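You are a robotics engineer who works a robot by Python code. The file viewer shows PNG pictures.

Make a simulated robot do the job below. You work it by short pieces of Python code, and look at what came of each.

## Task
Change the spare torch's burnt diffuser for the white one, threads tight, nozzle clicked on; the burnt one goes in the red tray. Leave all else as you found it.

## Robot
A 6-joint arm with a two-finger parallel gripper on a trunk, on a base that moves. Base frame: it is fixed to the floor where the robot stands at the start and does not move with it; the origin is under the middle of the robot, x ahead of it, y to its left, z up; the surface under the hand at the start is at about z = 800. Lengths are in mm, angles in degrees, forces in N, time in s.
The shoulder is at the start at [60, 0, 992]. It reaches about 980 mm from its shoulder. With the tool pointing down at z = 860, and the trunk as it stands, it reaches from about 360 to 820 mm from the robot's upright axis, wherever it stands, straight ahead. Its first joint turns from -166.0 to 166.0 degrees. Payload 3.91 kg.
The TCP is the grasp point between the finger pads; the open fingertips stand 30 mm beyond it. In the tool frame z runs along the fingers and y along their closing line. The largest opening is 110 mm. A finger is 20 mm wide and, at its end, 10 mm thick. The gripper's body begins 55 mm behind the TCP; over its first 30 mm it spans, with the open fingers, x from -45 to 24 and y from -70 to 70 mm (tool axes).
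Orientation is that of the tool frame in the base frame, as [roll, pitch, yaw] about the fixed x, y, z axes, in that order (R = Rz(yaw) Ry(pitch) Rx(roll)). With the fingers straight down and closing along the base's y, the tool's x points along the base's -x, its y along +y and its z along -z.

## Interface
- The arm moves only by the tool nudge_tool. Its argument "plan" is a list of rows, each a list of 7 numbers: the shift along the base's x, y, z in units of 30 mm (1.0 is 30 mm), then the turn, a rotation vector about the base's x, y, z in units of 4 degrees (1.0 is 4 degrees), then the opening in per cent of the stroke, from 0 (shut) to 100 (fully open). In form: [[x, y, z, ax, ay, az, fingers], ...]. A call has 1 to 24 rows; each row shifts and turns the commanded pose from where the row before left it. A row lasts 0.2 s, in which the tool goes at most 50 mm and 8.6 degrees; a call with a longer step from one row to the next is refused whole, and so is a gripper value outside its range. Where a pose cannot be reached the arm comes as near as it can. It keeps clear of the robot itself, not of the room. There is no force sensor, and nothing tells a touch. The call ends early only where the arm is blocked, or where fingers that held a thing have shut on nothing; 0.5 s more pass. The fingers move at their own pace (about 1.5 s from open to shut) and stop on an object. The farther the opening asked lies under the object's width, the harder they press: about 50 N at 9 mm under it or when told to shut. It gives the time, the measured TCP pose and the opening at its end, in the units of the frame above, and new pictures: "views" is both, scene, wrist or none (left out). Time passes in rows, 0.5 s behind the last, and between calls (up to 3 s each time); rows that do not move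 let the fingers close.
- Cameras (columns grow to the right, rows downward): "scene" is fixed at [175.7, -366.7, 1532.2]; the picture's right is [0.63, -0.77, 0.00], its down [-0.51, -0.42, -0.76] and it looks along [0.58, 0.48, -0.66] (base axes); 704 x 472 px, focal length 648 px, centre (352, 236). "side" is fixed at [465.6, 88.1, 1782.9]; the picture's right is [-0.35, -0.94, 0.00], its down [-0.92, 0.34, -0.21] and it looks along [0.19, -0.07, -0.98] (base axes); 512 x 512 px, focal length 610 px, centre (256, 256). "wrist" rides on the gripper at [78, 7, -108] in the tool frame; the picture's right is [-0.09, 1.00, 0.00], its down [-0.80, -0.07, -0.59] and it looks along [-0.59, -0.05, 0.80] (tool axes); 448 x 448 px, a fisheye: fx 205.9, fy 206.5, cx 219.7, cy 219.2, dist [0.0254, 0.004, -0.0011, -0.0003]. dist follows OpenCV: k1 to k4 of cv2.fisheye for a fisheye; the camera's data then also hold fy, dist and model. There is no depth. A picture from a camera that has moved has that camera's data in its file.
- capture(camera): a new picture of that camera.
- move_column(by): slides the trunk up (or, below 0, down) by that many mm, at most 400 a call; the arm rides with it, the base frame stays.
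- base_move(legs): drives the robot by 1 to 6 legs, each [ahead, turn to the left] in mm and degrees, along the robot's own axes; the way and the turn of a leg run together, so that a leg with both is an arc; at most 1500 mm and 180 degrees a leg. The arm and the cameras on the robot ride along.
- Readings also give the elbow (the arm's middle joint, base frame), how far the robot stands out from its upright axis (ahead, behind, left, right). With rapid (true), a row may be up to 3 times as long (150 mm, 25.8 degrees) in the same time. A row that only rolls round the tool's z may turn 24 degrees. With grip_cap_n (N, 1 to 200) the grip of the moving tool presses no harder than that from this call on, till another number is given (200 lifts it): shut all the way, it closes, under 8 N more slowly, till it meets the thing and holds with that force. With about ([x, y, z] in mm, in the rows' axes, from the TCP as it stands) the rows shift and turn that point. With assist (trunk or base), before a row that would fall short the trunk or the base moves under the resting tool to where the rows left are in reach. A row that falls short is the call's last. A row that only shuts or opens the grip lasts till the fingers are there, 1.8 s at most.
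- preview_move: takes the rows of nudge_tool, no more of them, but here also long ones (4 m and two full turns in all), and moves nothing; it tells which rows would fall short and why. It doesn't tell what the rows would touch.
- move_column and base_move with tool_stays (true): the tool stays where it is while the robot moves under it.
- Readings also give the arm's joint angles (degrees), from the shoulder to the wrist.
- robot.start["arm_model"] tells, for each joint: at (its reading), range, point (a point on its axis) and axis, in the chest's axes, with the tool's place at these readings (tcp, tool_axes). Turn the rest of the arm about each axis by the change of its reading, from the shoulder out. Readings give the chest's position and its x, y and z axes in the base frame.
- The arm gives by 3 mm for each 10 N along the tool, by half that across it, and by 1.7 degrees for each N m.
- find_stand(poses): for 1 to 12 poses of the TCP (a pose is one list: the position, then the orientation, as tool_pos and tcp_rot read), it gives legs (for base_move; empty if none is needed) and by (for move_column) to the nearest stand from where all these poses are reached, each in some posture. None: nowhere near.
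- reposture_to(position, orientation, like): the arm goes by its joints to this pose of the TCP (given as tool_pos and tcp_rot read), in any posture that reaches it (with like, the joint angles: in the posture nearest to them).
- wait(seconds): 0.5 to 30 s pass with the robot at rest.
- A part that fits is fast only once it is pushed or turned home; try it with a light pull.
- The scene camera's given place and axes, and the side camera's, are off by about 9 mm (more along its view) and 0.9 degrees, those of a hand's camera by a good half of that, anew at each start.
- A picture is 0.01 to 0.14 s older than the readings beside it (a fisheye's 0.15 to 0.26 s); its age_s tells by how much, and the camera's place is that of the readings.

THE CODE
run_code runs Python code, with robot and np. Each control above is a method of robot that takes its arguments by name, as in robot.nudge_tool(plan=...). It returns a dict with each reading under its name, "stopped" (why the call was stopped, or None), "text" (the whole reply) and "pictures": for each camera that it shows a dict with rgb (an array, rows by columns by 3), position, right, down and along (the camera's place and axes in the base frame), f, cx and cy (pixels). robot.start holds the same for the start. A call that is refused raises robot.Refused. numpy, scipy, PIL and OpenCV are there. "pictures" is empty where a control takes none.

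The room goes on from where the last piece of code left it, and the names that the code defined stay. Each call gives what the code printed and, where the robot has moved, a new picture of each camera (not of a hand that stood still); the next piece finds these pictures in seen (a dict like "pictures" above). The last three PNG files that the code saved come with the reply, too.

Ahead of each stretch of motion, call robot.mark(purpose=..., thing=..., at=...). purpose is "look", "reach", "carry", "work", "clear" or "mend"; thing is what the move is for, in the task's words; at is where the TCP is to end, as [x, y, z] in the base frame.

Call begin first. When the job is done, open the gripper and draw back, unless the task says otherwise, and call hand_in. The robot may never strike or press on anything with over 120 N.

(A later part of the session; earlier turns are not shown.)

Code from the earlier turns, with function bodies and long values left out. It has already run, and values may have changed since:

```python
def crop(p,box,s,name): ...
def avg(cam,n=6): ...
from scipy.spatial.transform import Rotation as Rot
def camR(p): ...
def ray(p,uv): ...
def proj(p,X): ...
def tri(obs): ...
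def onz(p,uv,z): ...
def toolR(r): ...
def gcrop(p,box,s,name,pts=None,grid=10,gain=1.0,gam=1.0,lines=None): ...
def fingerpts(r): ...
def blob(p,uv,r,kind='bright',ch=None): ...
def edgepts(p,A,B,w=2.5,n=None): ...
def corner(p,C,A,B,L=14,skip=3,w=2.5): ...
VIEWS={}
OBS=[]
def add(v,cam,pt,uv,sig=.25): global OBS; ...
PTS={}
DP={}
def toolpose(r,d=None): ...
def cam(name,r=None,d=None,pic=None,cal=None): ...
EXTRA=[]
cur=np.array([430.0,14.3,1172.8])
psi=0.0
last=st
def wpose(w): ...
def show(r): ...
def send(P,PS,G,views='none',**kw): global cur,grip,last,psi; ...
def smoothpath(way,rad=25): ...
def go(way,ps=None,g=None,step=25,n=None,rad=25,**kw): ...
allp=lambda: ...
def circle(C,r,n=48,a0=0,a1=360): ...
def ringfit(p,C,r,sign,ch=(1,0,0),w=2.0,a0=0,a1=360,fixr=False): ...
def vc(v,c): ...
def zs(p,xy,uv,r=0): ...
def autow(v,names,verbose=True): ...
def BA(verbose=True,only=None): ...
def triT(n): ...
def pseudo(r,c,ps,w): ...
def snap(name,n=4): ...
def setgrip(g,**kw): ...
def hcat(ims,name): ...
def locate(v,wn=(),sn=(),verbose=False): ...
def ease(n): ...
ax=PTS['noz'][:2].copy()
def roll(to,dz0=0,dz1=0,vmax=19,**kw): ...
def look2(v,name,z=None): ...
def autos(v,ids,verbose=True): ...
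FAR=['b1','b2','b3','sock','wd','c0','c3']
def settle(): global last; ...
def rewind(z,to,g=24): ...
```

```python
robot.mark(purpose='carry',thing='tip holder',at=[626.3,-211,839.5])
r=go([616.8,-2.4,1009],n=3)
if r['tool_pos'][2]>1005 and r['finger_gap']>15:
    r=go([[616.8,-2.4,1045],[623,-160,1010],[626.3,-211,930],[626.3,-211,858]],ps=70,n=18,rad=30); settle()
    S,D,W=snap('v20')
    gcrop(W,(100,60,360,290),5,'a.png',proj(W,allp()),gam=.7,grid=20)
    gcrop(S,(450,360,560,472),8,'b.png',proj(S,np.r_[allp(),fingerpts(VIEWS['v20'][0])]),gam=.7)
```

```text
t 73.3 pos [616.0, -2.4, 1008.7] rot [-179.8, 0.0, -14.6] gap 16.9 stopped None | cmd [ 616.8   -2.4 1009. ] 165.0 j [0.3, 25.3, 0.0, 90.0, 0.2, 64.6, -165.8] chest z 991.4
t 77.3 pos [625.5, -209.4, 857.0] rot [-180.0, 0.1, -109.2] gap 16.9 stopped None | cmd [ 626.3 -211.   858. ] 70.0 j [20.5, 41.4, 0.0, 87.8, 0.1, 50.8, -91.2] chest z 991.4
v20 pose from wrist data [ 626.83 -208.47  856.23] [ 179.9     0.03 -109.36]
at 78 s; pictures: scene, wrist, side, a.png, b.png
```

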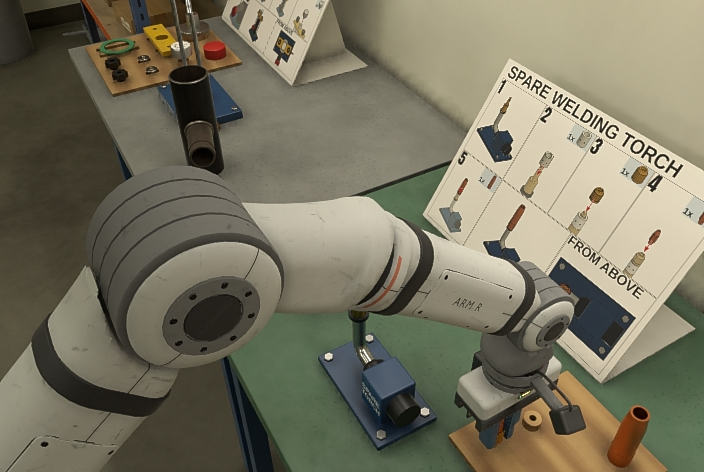

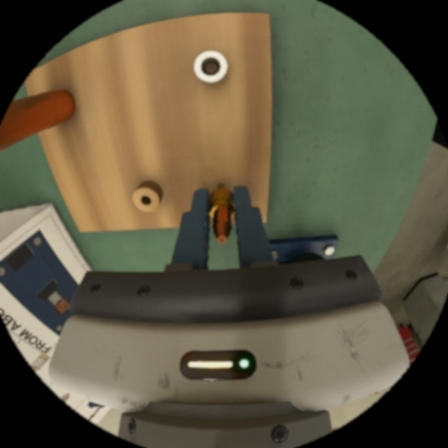

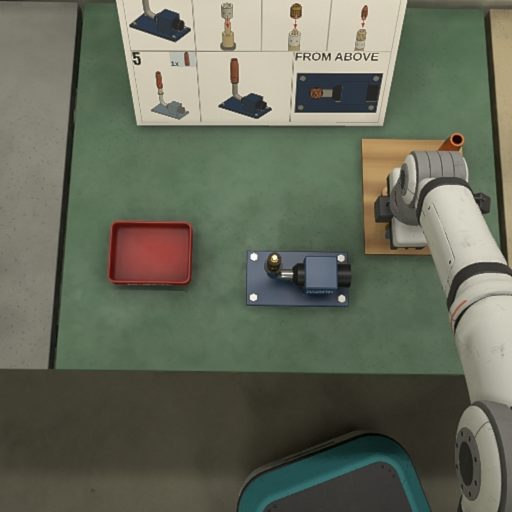

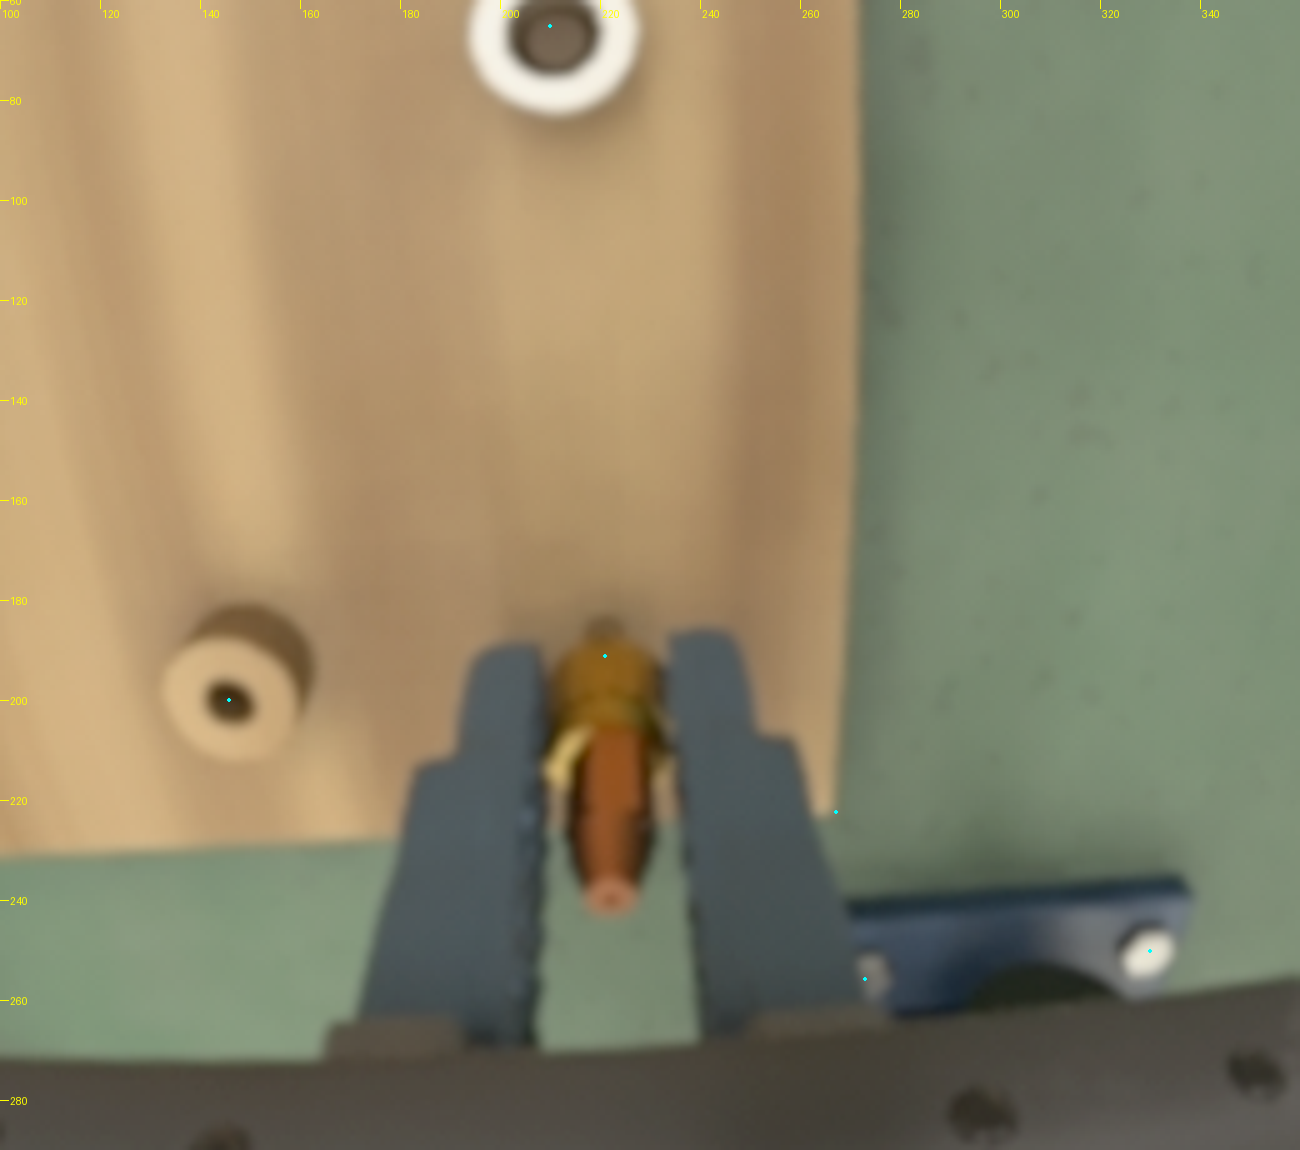

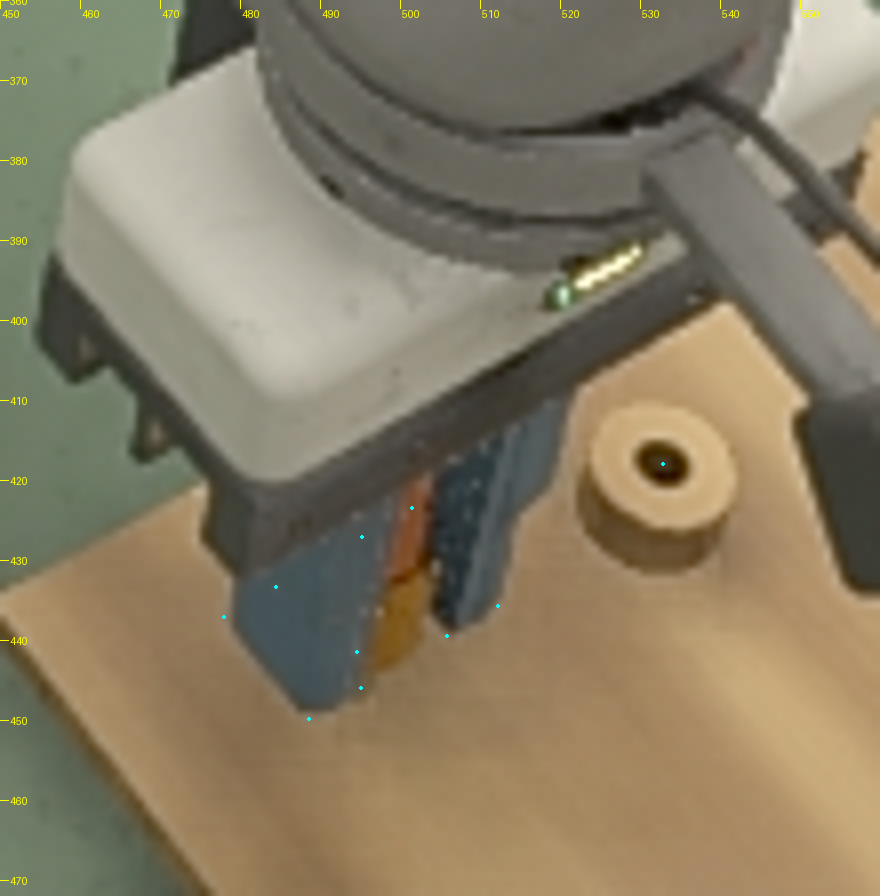

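```python
def pseudo(r,c,ps,w):
    q=dict(r); q['raw_pos']=r['tool_pos']; q['cmd']=np.array(c,float); q['psi']=ps; pw,Rw=wpose(w)
    q['tool_pos']=np.round(.4*np.array(c)+.3*np.array(r['tool_pos'])+.3*pw,2)
    Rm=Rot.concatenate([Rot.from_matrix(Rw),Rot.from_matrix(toolR(r))]).mean(); q['tcp_rot']=list(Rm.as_euler('xyz',degrees=True)); return q
VIEWS['v20']=(pseudo(last,cur,psi,VIEWS['v20'][1]['wrist']),VIEWS['v20'][1])
OBS=[o for o in OBS if o[0] not in('v10','v11','v13','v14','v15','v16','v17','v18')]
locate('v20',['sock','wd','c1','c3','b4'],[],True)
W=vc('v20','wrist'); o=ringfit(W,PTS['wd'],5.3,1,ch=(0,0,1)); o2=ringfit(W,PTS['wd'],9.5,-1,ch=(0,0,1)); print(o,o2); add('v20','wrist','wd',(o[0]+o2[0])/2,.15)
add('v20','scene','F+-',(506.3,438.8),.6)
BA(only=['noz','np','wd','pegB','sock','c0','v19','v20'])
p,R=toolpose(VIEWS['v20'][0],DP['v20']); print(R.T@(PTS['pegB']-p), PTS['pegB']-p)
W=vc('v20','wrist'); Wt=cam('wrist',pic=W)
q=blob(Wt,(222.1,239.5),7,ch=(1,-.6,0)); print(q,onz(Wt,(222.1,239.7),-15.1))
pb=PTS['pegB']
ims=[gcrop(W,(195,170,250,250),10,None,proj(W,circle([*pb[:2],808.8],3,13)),gam=.7)]
for v,c,s in(('v5','wrist',20),('v7','wrist',20),('v8','scene',20)):
    V=vc(v,c); u=proj(V,pb).astype(int); ims.append(gcrop(V,(u[0]-11,u[1]-9,u[0]+8,u[1]+11),s,None,proj(V,np.r_[circle([*pb[:2],808.8],3,13),circle(pb,3,13)]),grid=0))
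hcat(ims,'a.png')
```

```text
v20 sock [146.08 200.46] [0.68 1.01]
v20 wd [210.56  66.37] [0.34 1.83]
v20 c1 [ 80.08 232.34] [0.88 0.72]
v20 c3 [269.14  13.44] [-0.61  1.62]
v20 b4 [329.78 251.26] [0.03 0.88]
v20 true [ 625.98 -210.8   857.34] drot [-0.11 -0.04 -0.06] true-cmd [-0.32  0.2  -0.66] max res 1.7
(array([210.69,  66.5 ]), array([ 594.94, -295.27,  829.  ]), np.float64(5.3437253338926585), np.float64(0.06505744307303661)) (array([210.68,  66.52]), array([ 594.95, -295.26,  829.  ]), np.float64(9.4632264930416), np.float64(0.09943063280675037))
res ('v7', 'wrist', 'c0') [-0.49  0.89]
cost 71.6990735437571 321
scene [ 3.56 -8.94  5.71  0.18  1.   -0.08  0.1 ] +- [1.32 1.26 1.91 0.08 0.1  0.05 0.24]
side [ 1.77 -2.81  5.75  0.02 -0.33  0.56  0.05] +- [1.55 1.51 3.16 0.09 0.1  0.08 0.29]
wrist [-1.35 -3.8   6.67 -0.05 -0.02  0.07 -0.02] +- [0.16 0.47 0.7  0.06 0.05 0.06 0.12]
fz [-0.12 -0.56] +- [0.69 0.11]
c0 [ 602.32 -159.73  808.63] +- [0.28 0.28 0.84]
noz [ 616.91   -2.27 1008.23] +- [0.37 0.27 0.83]
np [ 708.28 -336.38  902.2 ] +- [0.56 0.38 0.92]
pegB [ 626.19 -210.95  817.15] +- [0.41 0.42 1.04]
sock [ 682.1  -232.08  822.44] +- [0.32 0.3  0.84]
wd [ 594.94 -295.26  829.24] +- [0.35 0.34 0.86]
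v19 true [ 617.29   -2.74 1000.39] [ 0.04 -0.01  0.1 ] read [np.float64(617.0), np.float64(-2.59), np.float64(1001.06)] wd [ 616.58   -2.76 1000.6 ]
v20 true [ 625.99 -210.73  857.45] [-0.03  0.01 -0.02] read [ 626.28 -209.76  857.2 ] wd [ 626.83 -208.47  856.23]
[ 0.17 -0.3  40.3 ] [  0.2   -0.22 -40.3 ]
[221.91 237.42] [  0.7   0.1 -15.1]
at 78 s; pictures: a.png
```

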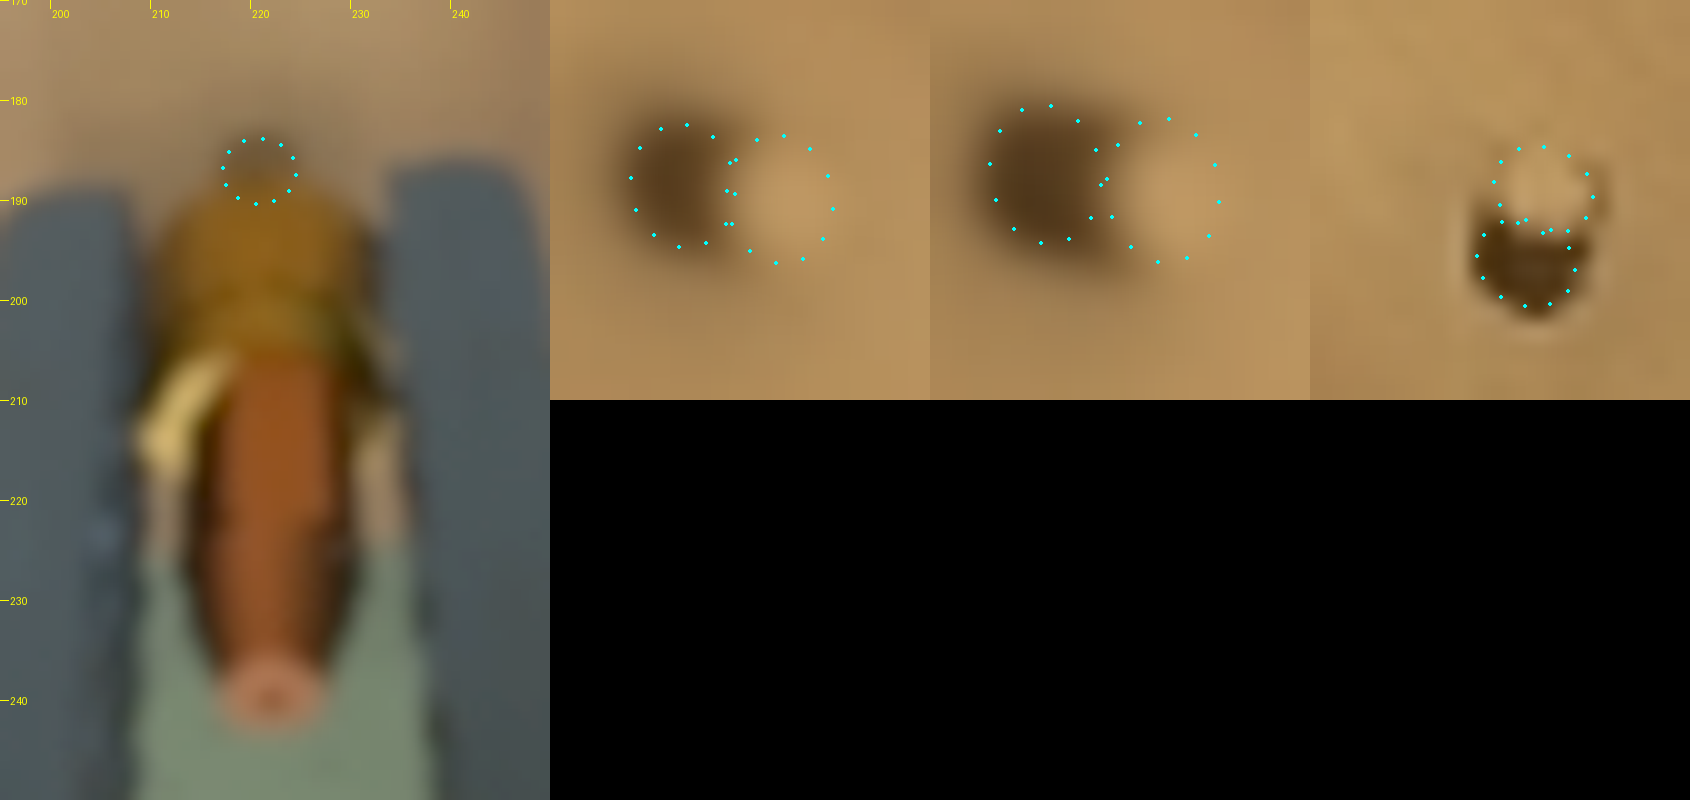

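```python
r=go([[626.7,-210.9,851],[626.7,-210.9,839.2]],n=6,rad=3); settle()
S,D,W=snap('v21'); locate('v21',['sock','wd','c1','b4'],[])
gcrop(W,(195,170,250,250),10,'a.png',gam=.7)
```

```text
t 79.2 pos [625.6, -211.0, 840.7] rot [-179.9, 0.0, -109.2] gap 16.9 stopped None | cmd [ 626.7 -210.9  839.2] 70.0 j [20.5, 42.9, 0.0, 88.2, 0.1, 48.9, -91.3] chest z 991.5
v21 pose from wrist data [ 625.77 -210.21  841.21] [-179.99    0.15 -109.35]
v21 true [ 626.42 -210.78  845.72] drot [0.49 1.64 0.01] true-cmd [-0.28  0.12  6.52] max res 36.1
at 80 s; pictures: scene, wrist, side, a.png
```

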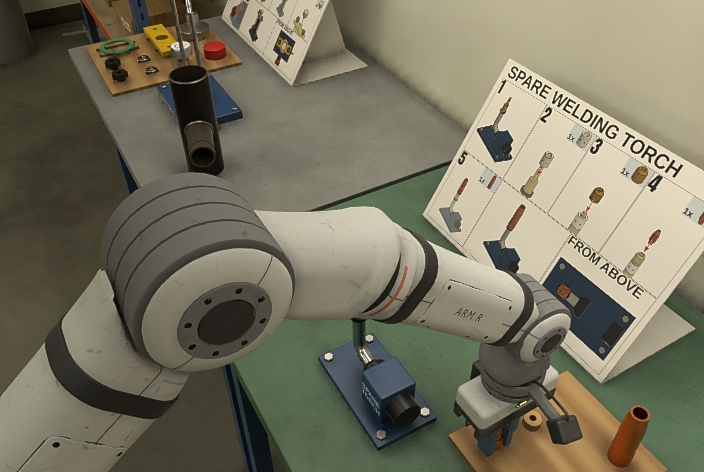

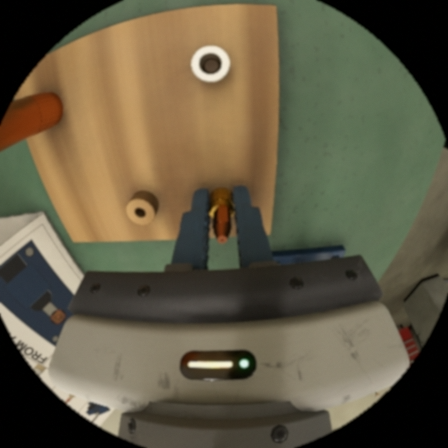

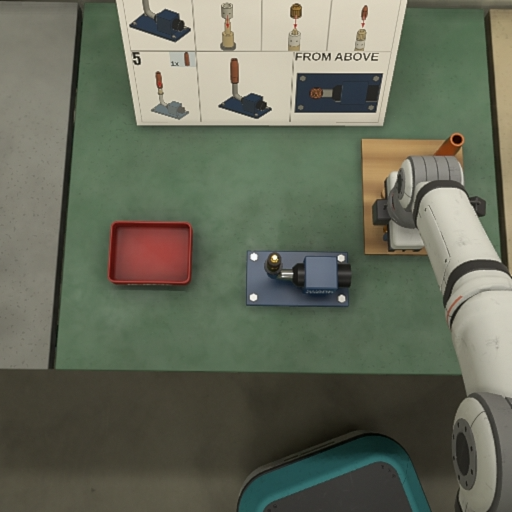

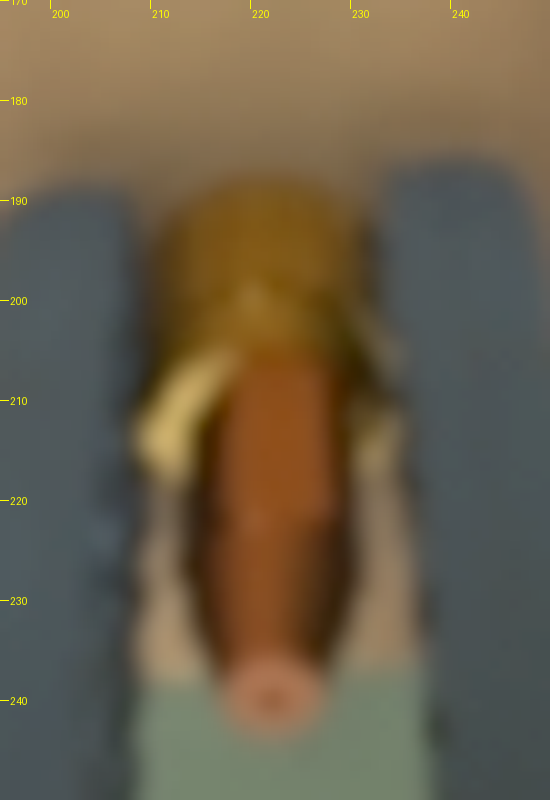

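```python
OBS=[o for o in OBS if o[0]!='v21']; DP['v21']=np.zeros(6)
locate('v21',['sock','wd','c1'],[],True)
W=vc('v21','wrist'); S=vc('v21','scene')
hcat([gcrop(W,(195,170,250,250),10,None,proj(W,circle([*pb[:2],808.6],8.7,25)),gam=.7),gcrop(S,(470,415,520,465),14,None,proj(S,circle([*pb[:2],808.6],8.7,25)),gam=.7)],'a.png')
```

```text
v21 sock [140.28 212.58] [ 0.74 -0.04]
v21 wd [210.58  63.52] [1.03 0.29]
v21 c1 [ 73.18 242.25] [ 0.46 -0.06]
v21 true [ 626.47 -211.04  840.48] drot [ 0.   -0.    0.01] true-cmd [-0.23 -0.14  1.28] max res 0.2
at 80 s; pictures: a.png
```

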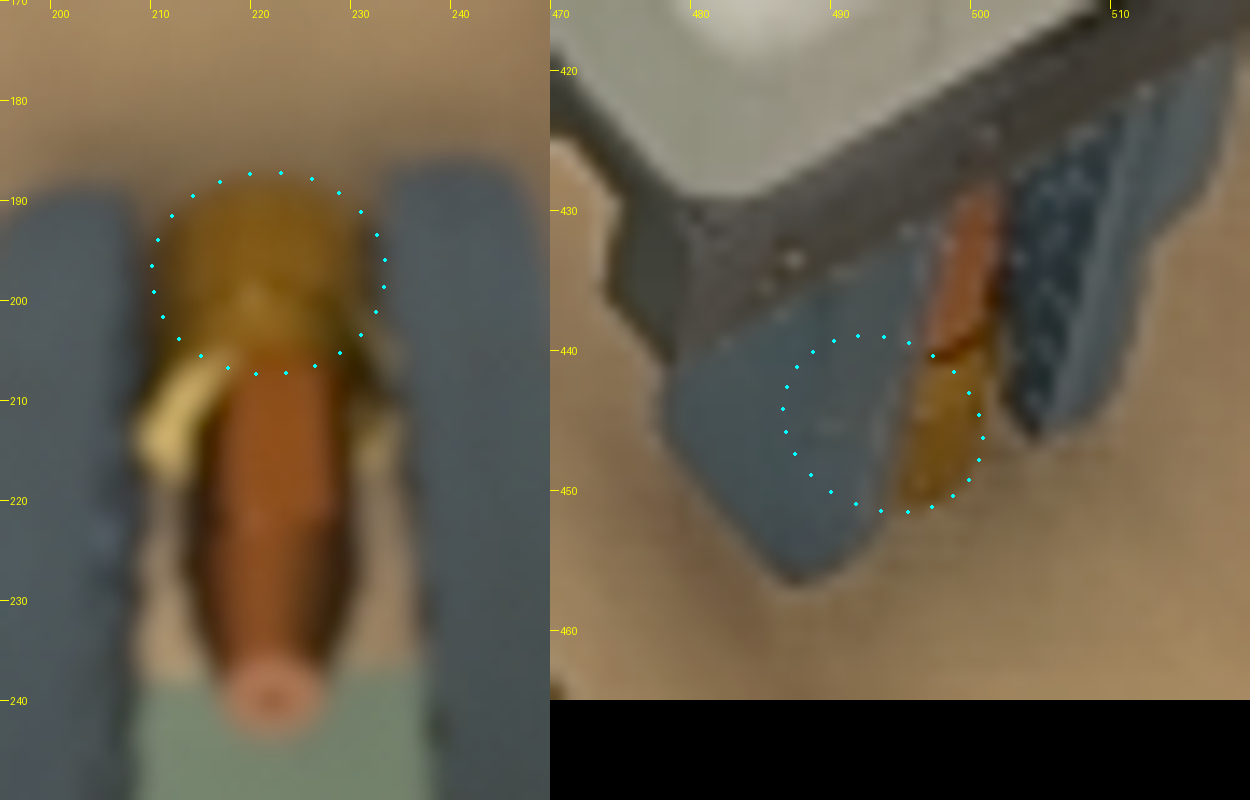

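```python
HOLD_PARK=np.array([626.5,-211.0,840.5])
robot.mark(purpose='clear',thing='tip holder',at=[626.7,-210.9,900])
c=np.array([626.7,-210.9,840.6])
r=send([c,c],[psi]*2,[0,29])
S,D,W=snap('v22'); a=gcrop(W,(185,170,260,250),8,None,gam=.7)
robot.mark(purpose='reach',thing='burnt diffuser',at=[616.9,-2.3,977])
r=go([[626.7,-210.9,945],[622,-120,1045],[616.9,-2.4,1050],[616.9,-2.4,977.5]],n=21,rad=32); settle()
S,D,W=snap('v23')
hcat([a,gcrop(W,(100,60,360,290),4,None,proj(W,allp()),gam=.7,grid=20)],'a.png')
look2('v23','b.png')
```

```text
t 80.4 pos [625.6, -211.2, 840.3] rot [180.0, 0.1, -109.5] gap 31.8 stopped None | cmd [ 626.7 -210.9  840.6] 70.0 j [20.5, 42.9, 0.0, 88.2, 0.1, 48.9, -91.0] chest z 991.4
v22 pose from wrist data [ 627.18 -209.67  839.3 ] [-179.95   -0.   -109.61]
t 85.1 pos [614.8, -2.9, 974.8] rot [180.0, 0.1, -109.5] gap 31.8 stopped None | cmd [616.9  -2.4 977.5] 70.0 j [0.3, 27.1, 0.0, 92.4, 0.0, 60.4, -70.8] chest z 991.4
v23 pose from wrist data [617.69  -1.63 975.56] [-179.94    0.11 -109.54]
at 86 s; pictures: scene, wrist, side, a.png, b.png
```

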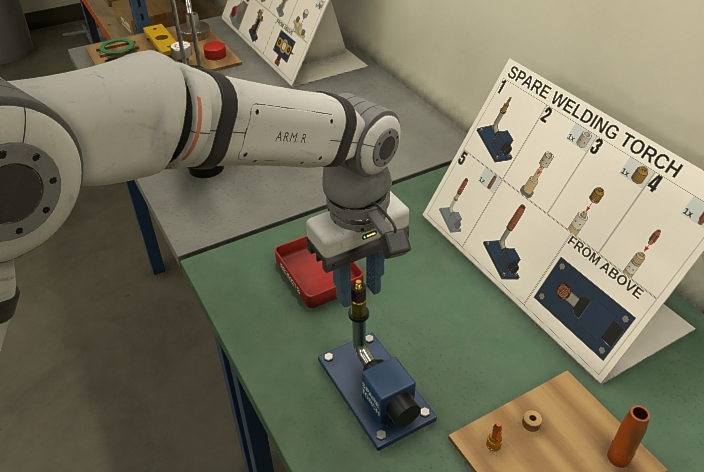

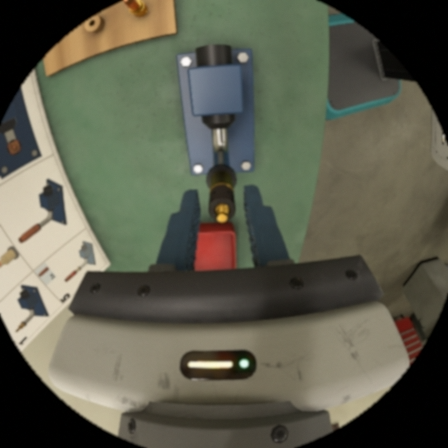

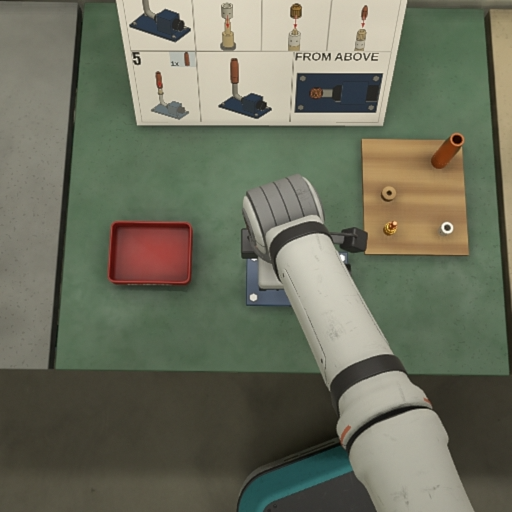

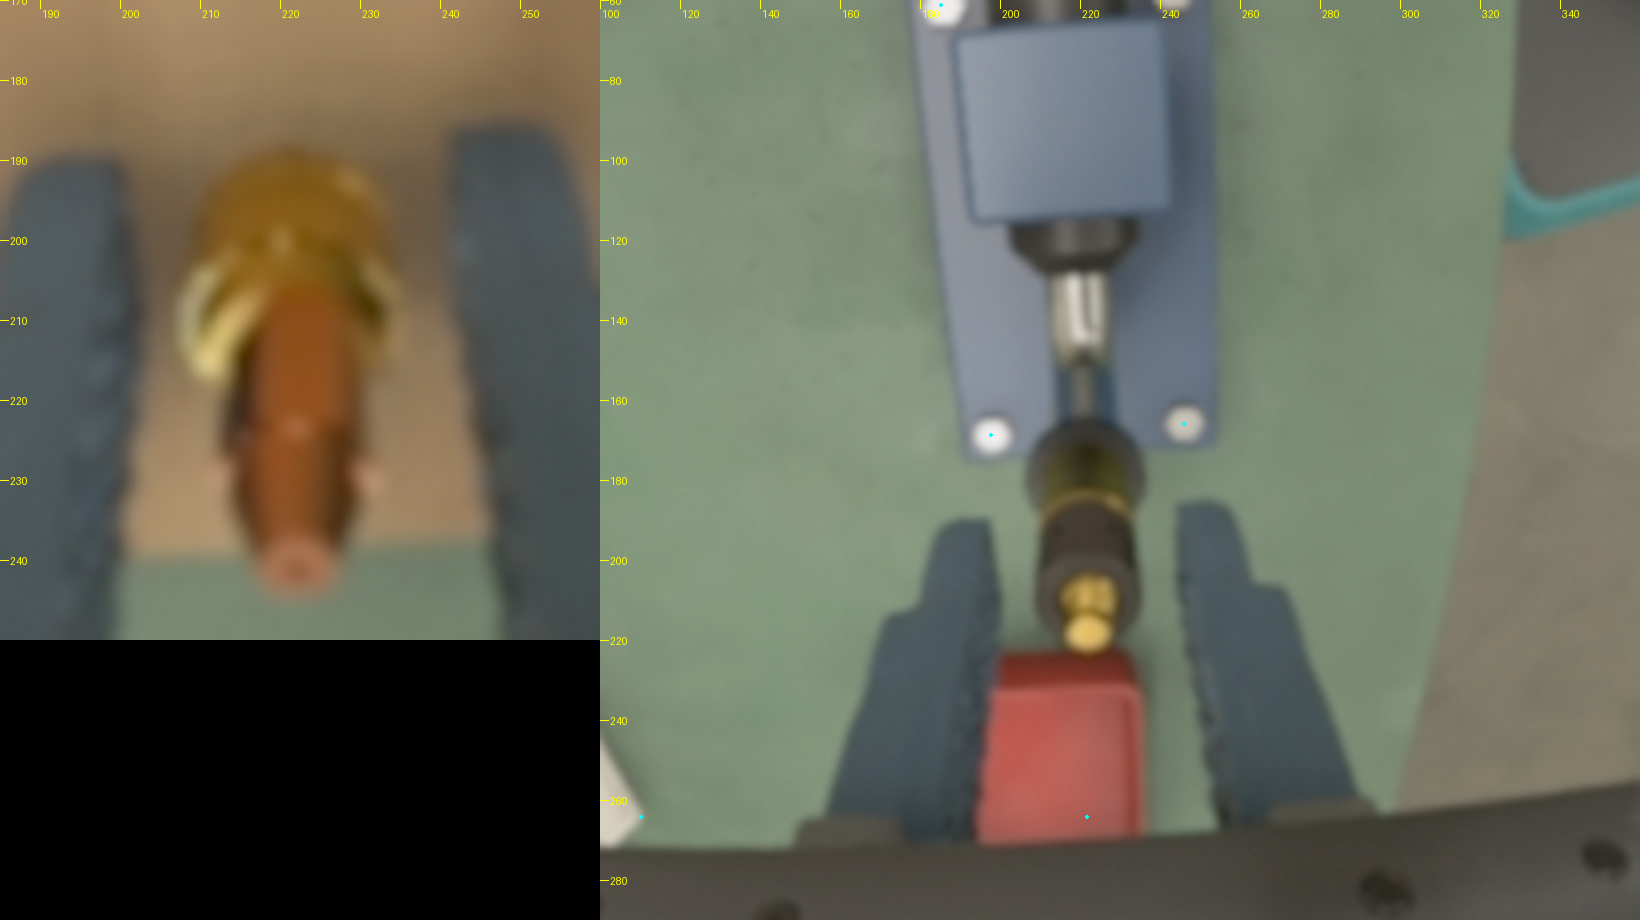

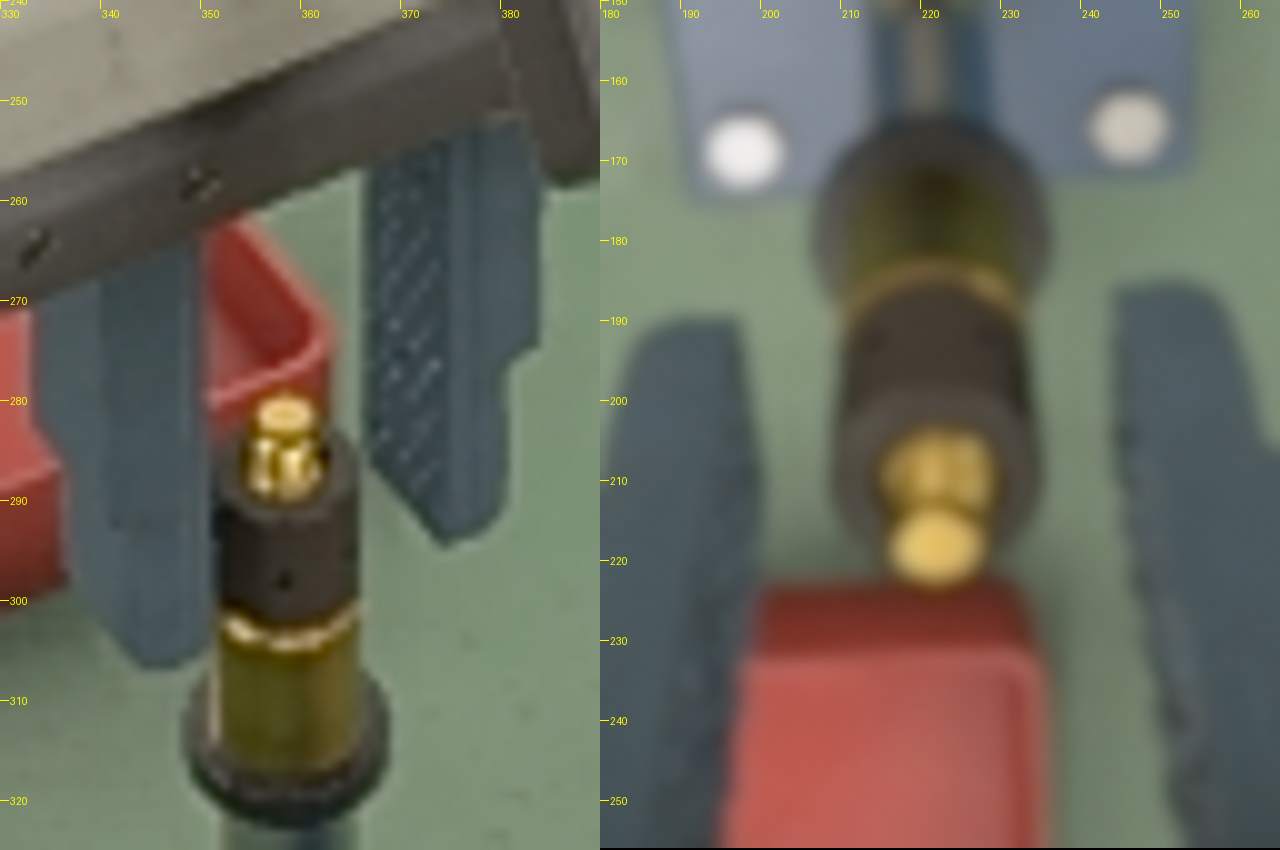

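```python
locate('v23',['b1','b2','b3','b4','c0','c1'],[],True)
S=vc('v23','scene'); W=vc('v23','wrist')
o=ringfit(S,onz(S,(358.5,281.4),972),3.3,-1,ch=(0,0,1),w=1.5); print(o); add('v23','scene','stub',o[0],.15)
o=ringfit(W,onz(W,(221.9,218.4),972),3.3,-1,ch=(0,.5,1),w=2); print(o); add('v23','wrist','stub',o[0],.2)
D=vc('v21','side'); q=blob(D,proj(D,[*ax,972]),4,ch=(0,0,1)); add('v21','side','stub',q,.3)
add('v23','scene','F+-',(374.3,295),.5); add('v23','scene','F--',(366.3,285.8),.5)
EXTRA.append(lambda c,P,d:(P['stub'][:2]-P['noz'][:2])/.15)
BA(only=['noz','stub','np','wd','pegB','v21','v23'])
p,R=toolpose(VIEWS['v23'][0],DP['v23']); print(R.T@(PTS['stub']-p), PTS['stub']-p)
D=vc('v0','side'); S=vc('v0','scene')
rim=tri([(S,(309.6,296.3)),(D,(187.3,280.8))]); print(rim)
print([onz(D,u,rim[0][2]) for u in[(111.3,222),(191,223),(189.3,282.3),(108.6,281)]], onz(D,(150.2,252),rim[0][2]))
print('floor',tri([(S,(326,240.3)),(D,(117,227))]))
```

```text
v23 b1 [246.21 166.03] [0.23 0.08]
v23 b2 [198.02 169.06] [0.36 0.21]
v23 b3 [185.88  61.65] [0.53 0.39]
v23 b4 [243.04  57.33] [0.37 0.51]
v23 c0 [176.25  32.84] [0.33 0.76]
v23 c1 [46.54 76.72] [0.84 0.71]
v23 true [616.73  -2.96 976.77] drot [-0.02 -0.01 -0.04] true-cmd [-0.17 -0.56 -0.73] max res 1.2
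(array([358.53, 281.49]), array([615.46,  -3.66, 972.  ]), np.float64(3.1030718422624584), np.float64(0.0844628358781026))
(array([222.11, 218.43]), array([616.19,  -3.61, 972.  ]), np.float64(3.1869727968219337), np.float64(0.07759228900001738))
res ('v7', 'wrist', 'c0') [-0.52  0.92]
cost 75.21066055028611 348
scene [ 3.46 -8.93  5.6   0.18  1.   -0.08  0.1 ] +- [1.24 1.25 1.9  0.08 0.09 0.05 0.24]
side [ 2.07 -2.68  5.54  0.01 -0.31  0.56  0.05] +- [1.43 1.31 3.14 0.08 0.09 0.08 0.29]
wrist [-1.36 -3.76  6.58 -0.06 -0.02  0.06 -0.03] +- [0.16 0.46 0.69 0.06 0.05 0.06 0.11]
fz [-0.12 -0.57] +- [0.69 0.11]
noz [ 616.83   -2.23 1008.3 ] +- [0.3  0.26 0.81]
np [ 708.19 -336.33  902.26] +- [0.53 0.36 0.9 ]
pegB [ 626.12 -210.89  817.17] +- [0.4  0.4  1.03]
stub [616.84  -2.25 969.96] +- [0.29 0.28 0.83]
wd [ 594.86 -295.2   829.25] +- [0.33 0.31 0.85]
v21 true [ 626.39 -210.94  840.39] [-0.   -0.    0.01] read [ 626.09 -210.72  840.25] wd [ 625.77 -210.21  841.21]
v23 true [616.78  -2.86 976.52] [-0.02  0.01 -0.03] read [616.54  -2.32 975.99] wd [617.69  -1.63 975.56]
[-0.59  0.15  6.55] [ 0.06  0.61 -6.55]
(array([654.64, 125.36, 827.88]), [array([-0.1,  0. ]), array([ 0. , -0.1])])
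[array([786.65, 209.93, 827.88]), array([741.84,  89.96, 827.88]), array([651.13, 123.28, 827.88]), array([696.08, 242.13, 827.88])] [718.5  166.25 827.88]
floor (array([782.02, 206.5 , 807.35]), [array([ 0.2, -0. ]), array([-0.1,  0.2])])
at 86 s; pictures: none, as the robot has not moved
```

```python
c=cur+[0,.4,0]
r=send([c,c],[psi]*2,[0,0],grip_cap_n=25)
S,D,W=snap('v24'); look2('v24','a.png')
robot.mark(purpose='carry',thing='burnt diffuser',at=[718.5,166,842])
r=go([616.9,-2.0,1016],n=6)
S,D,W=snap('v25'); look2('v25','b.png')
```

```text
t 87.0 pos [614.3, -3.0, 974.8] rot [180.0, 0.1, -109.5] gap 17.2 stopped None | cmd [616.9  -2.  977.5] 70.0 j [0.3, 27.0, 0.0, 92.5, 0.0, 60.4, -70.8] chest z 991.4
v24 pose from wrist data [616.02  -1.41 976.56] [ 179.92    0.13 -109.53]
t 88.6 pos [617.9, -2.9, 1016.6] rot [180.0, 0.1, -109.5] gap 17.2 stopped None | cmd [ 616.9   -2.  1016. ] 70.0 j [0.3, 25.1, 0.0, 89.1, 0.0, 65.8, -70.8] chest z 991.4
v25 pose from wrist data [ 617.28   -1.36 1016.61] [ 179.93    0.16 -109.53]
at 89 s; pictures: scene, wrist, side, a.png, b.png
```

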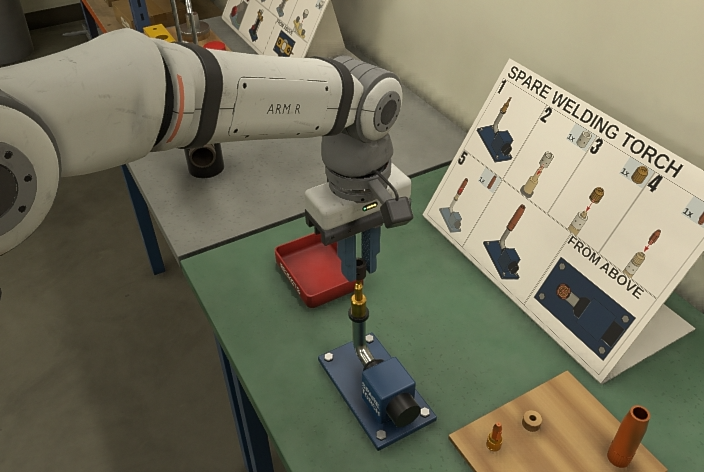

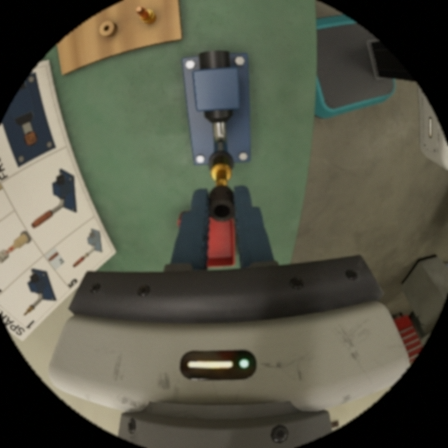

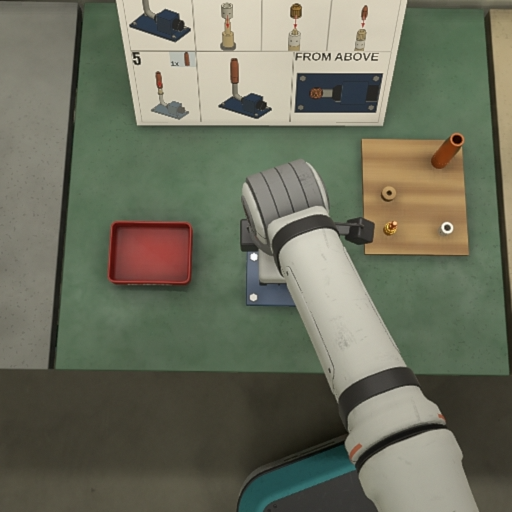

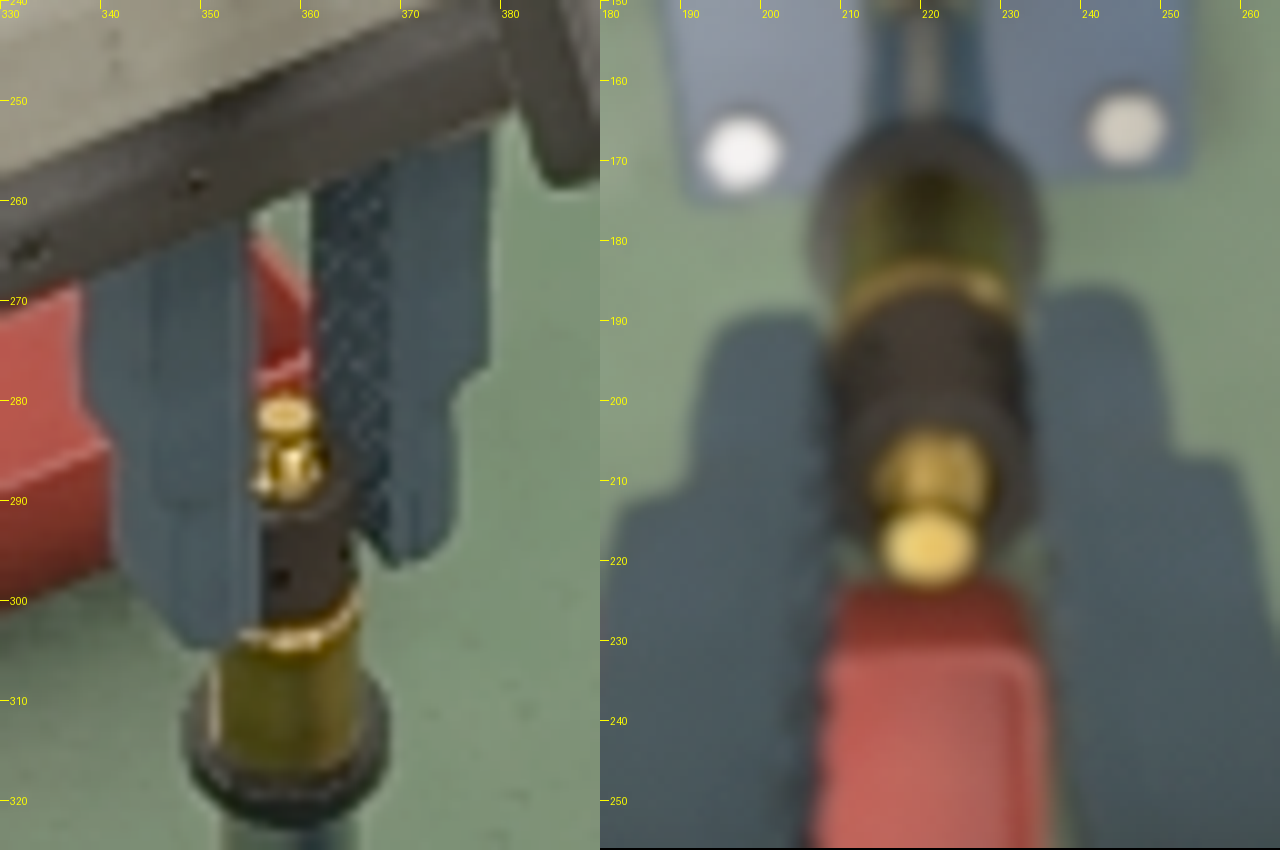

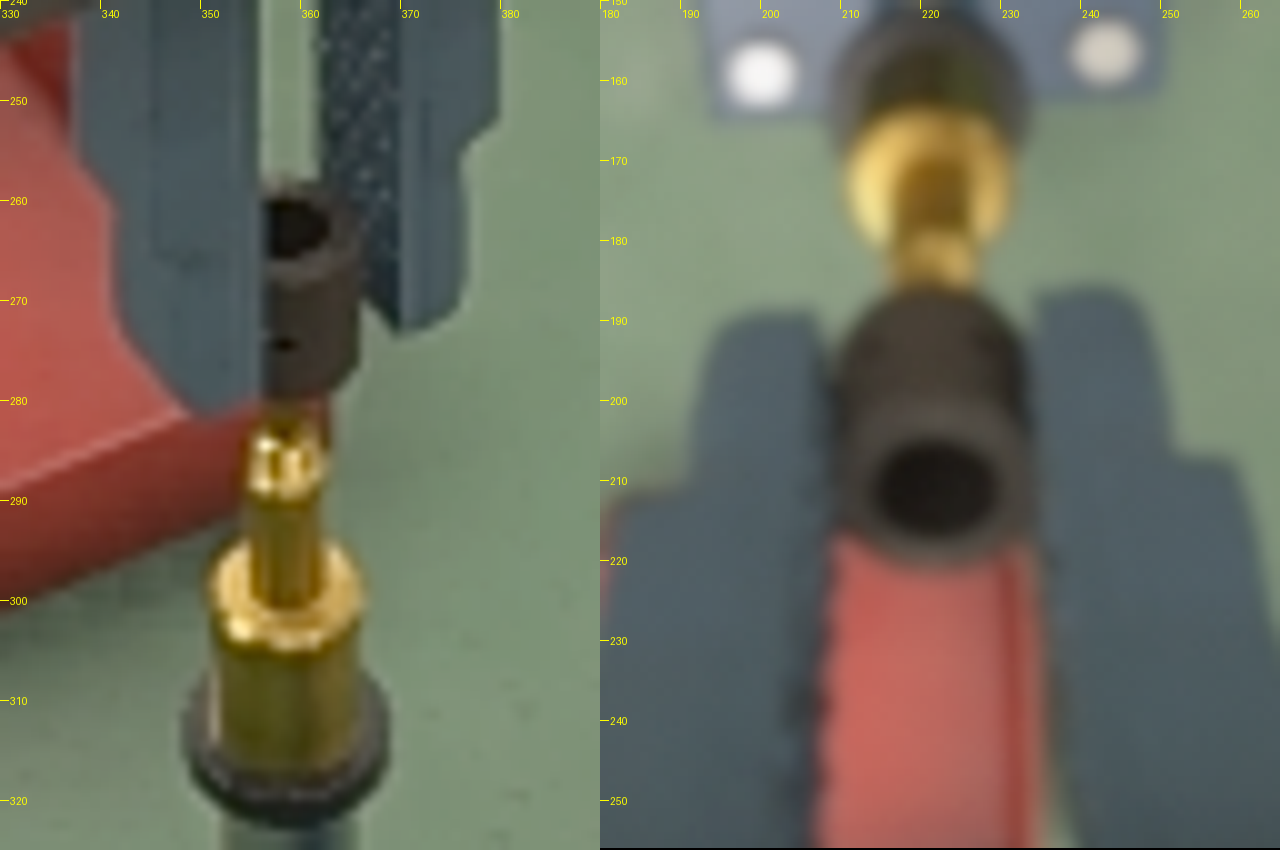

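```python
r=go([[655,60,1018],[718.5,166,935],[718.5,166,842.5]],n=14,rad=45); settle()
S,D,W=snap('v26')
hcat([gcrop(S,(260,200,380,320),6,None,gam=.7),gcrop(W,(150,120,300,270),5,None,gam=.7)],'a.png')
```

```text
t 91.9 pos [718.7, 164.6, 843.3] rot [180.0, 0.1, -109.5] gap 17.2 stopped None | cmd [718.5 166.  842.5] 70.0 j [-14.0, 52.7, 0.0, 68.1, 0.0, 59.2, -56.5] chest z 991.5
v26 pose from wrist data [718.53 167.04 842.83] [ 179.96    0.1  -109.64]
at 92 s; pictures: scene, wrist, side, a.png
```

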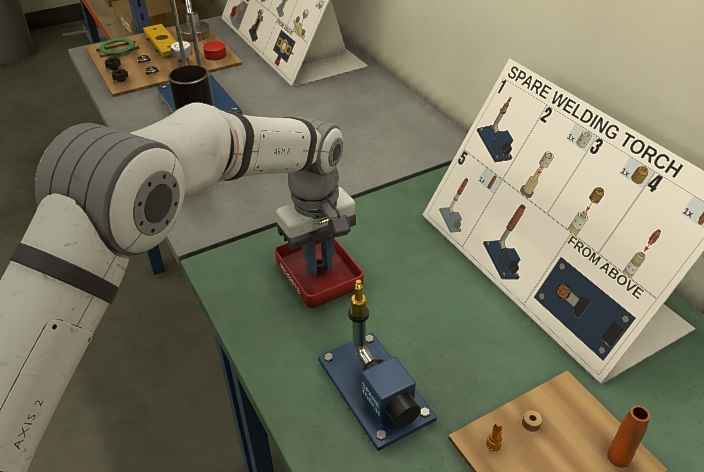

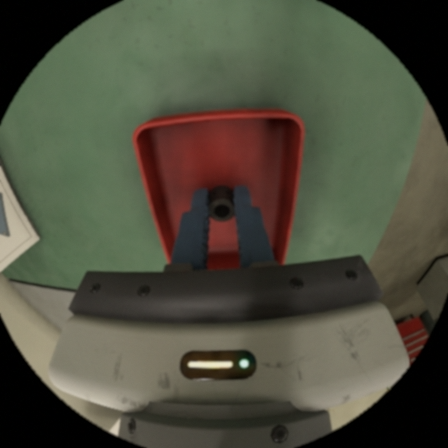

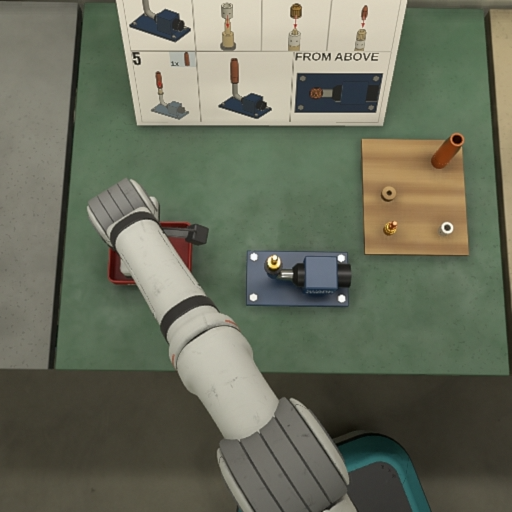

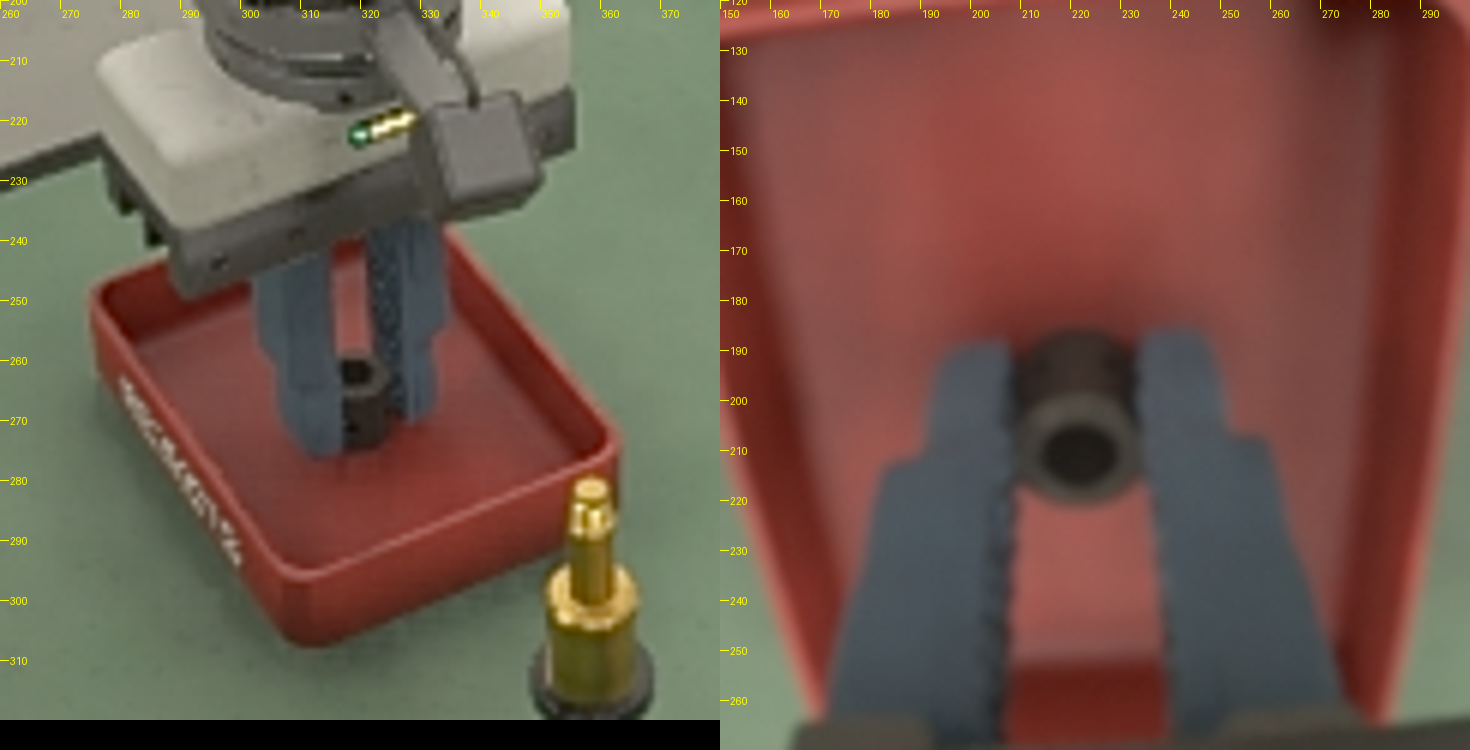

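```python
c=cur+[0,0,-2]
r=send([c,c],[psi]*2,[0,0])
robot.mark(purpose='clear',thing='burnt diffuser',at=[718.5,166,900])
r=setgrip(29)
S,D,W=snap('v27'); a=gcrop(W,(170,150,270,250),6,None,gam=.7)
robot.mark(purpose='reach',thing='white diffuser',at=[594.9,-295.2,844])
r=go([[718.5,166,935],[695,20,1030],[650,-130,1015],[595,-295.2,935],[595,-295.2,845]],n=24,rad=45); settle()
S,D,W=snap('v28')
hcat([a,gcrop(W,(100,60,360,290),4,None,proj(W,allp()),gam=1,grid=20)],'a.png')
```

```text
t 93.0 pos [719.2, 165.1, 840.3] rot [180.0, 0.1, -109.5] gap 17.2 stopped None | cmd [718.5 166.  840.5] 70.0 j [-14.1, 52.9, 0.0, 68.0, 0.0, 59.1, -56.4] chest z 991.4
t 93.8 pos [719.5, 165.1, 839.9] rot [180.0, 0.1, -109.5] gap 32.4 stopped None | cmd [718.5 166.  840.5] 70.0 j [-14.1, 53.0, 0.0, 67.9, 0.0, 59.1, -56.4] chest z 991.4
v27 pose from wrist data [718.95 167.27 839.89] [ 179.91    0.07 -109.58]
t 99.1 pos [594.5, -295.7, 842.1] rot [180.0, 0.1, -109.5] gap 32.4 stopped None | cmd [ 595.  -295.2  845. ] 70.0 j [28.9, 43.4, 0.0, 86.5, 0.0, 50.1, -99.5] chest z 991.5
v28 pose from wrist data [ 593.69 -294.22  843.44] [ 179.99    0.11 -109.58]
at 100 s; pictures: scene, wrist, side, a.png
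```

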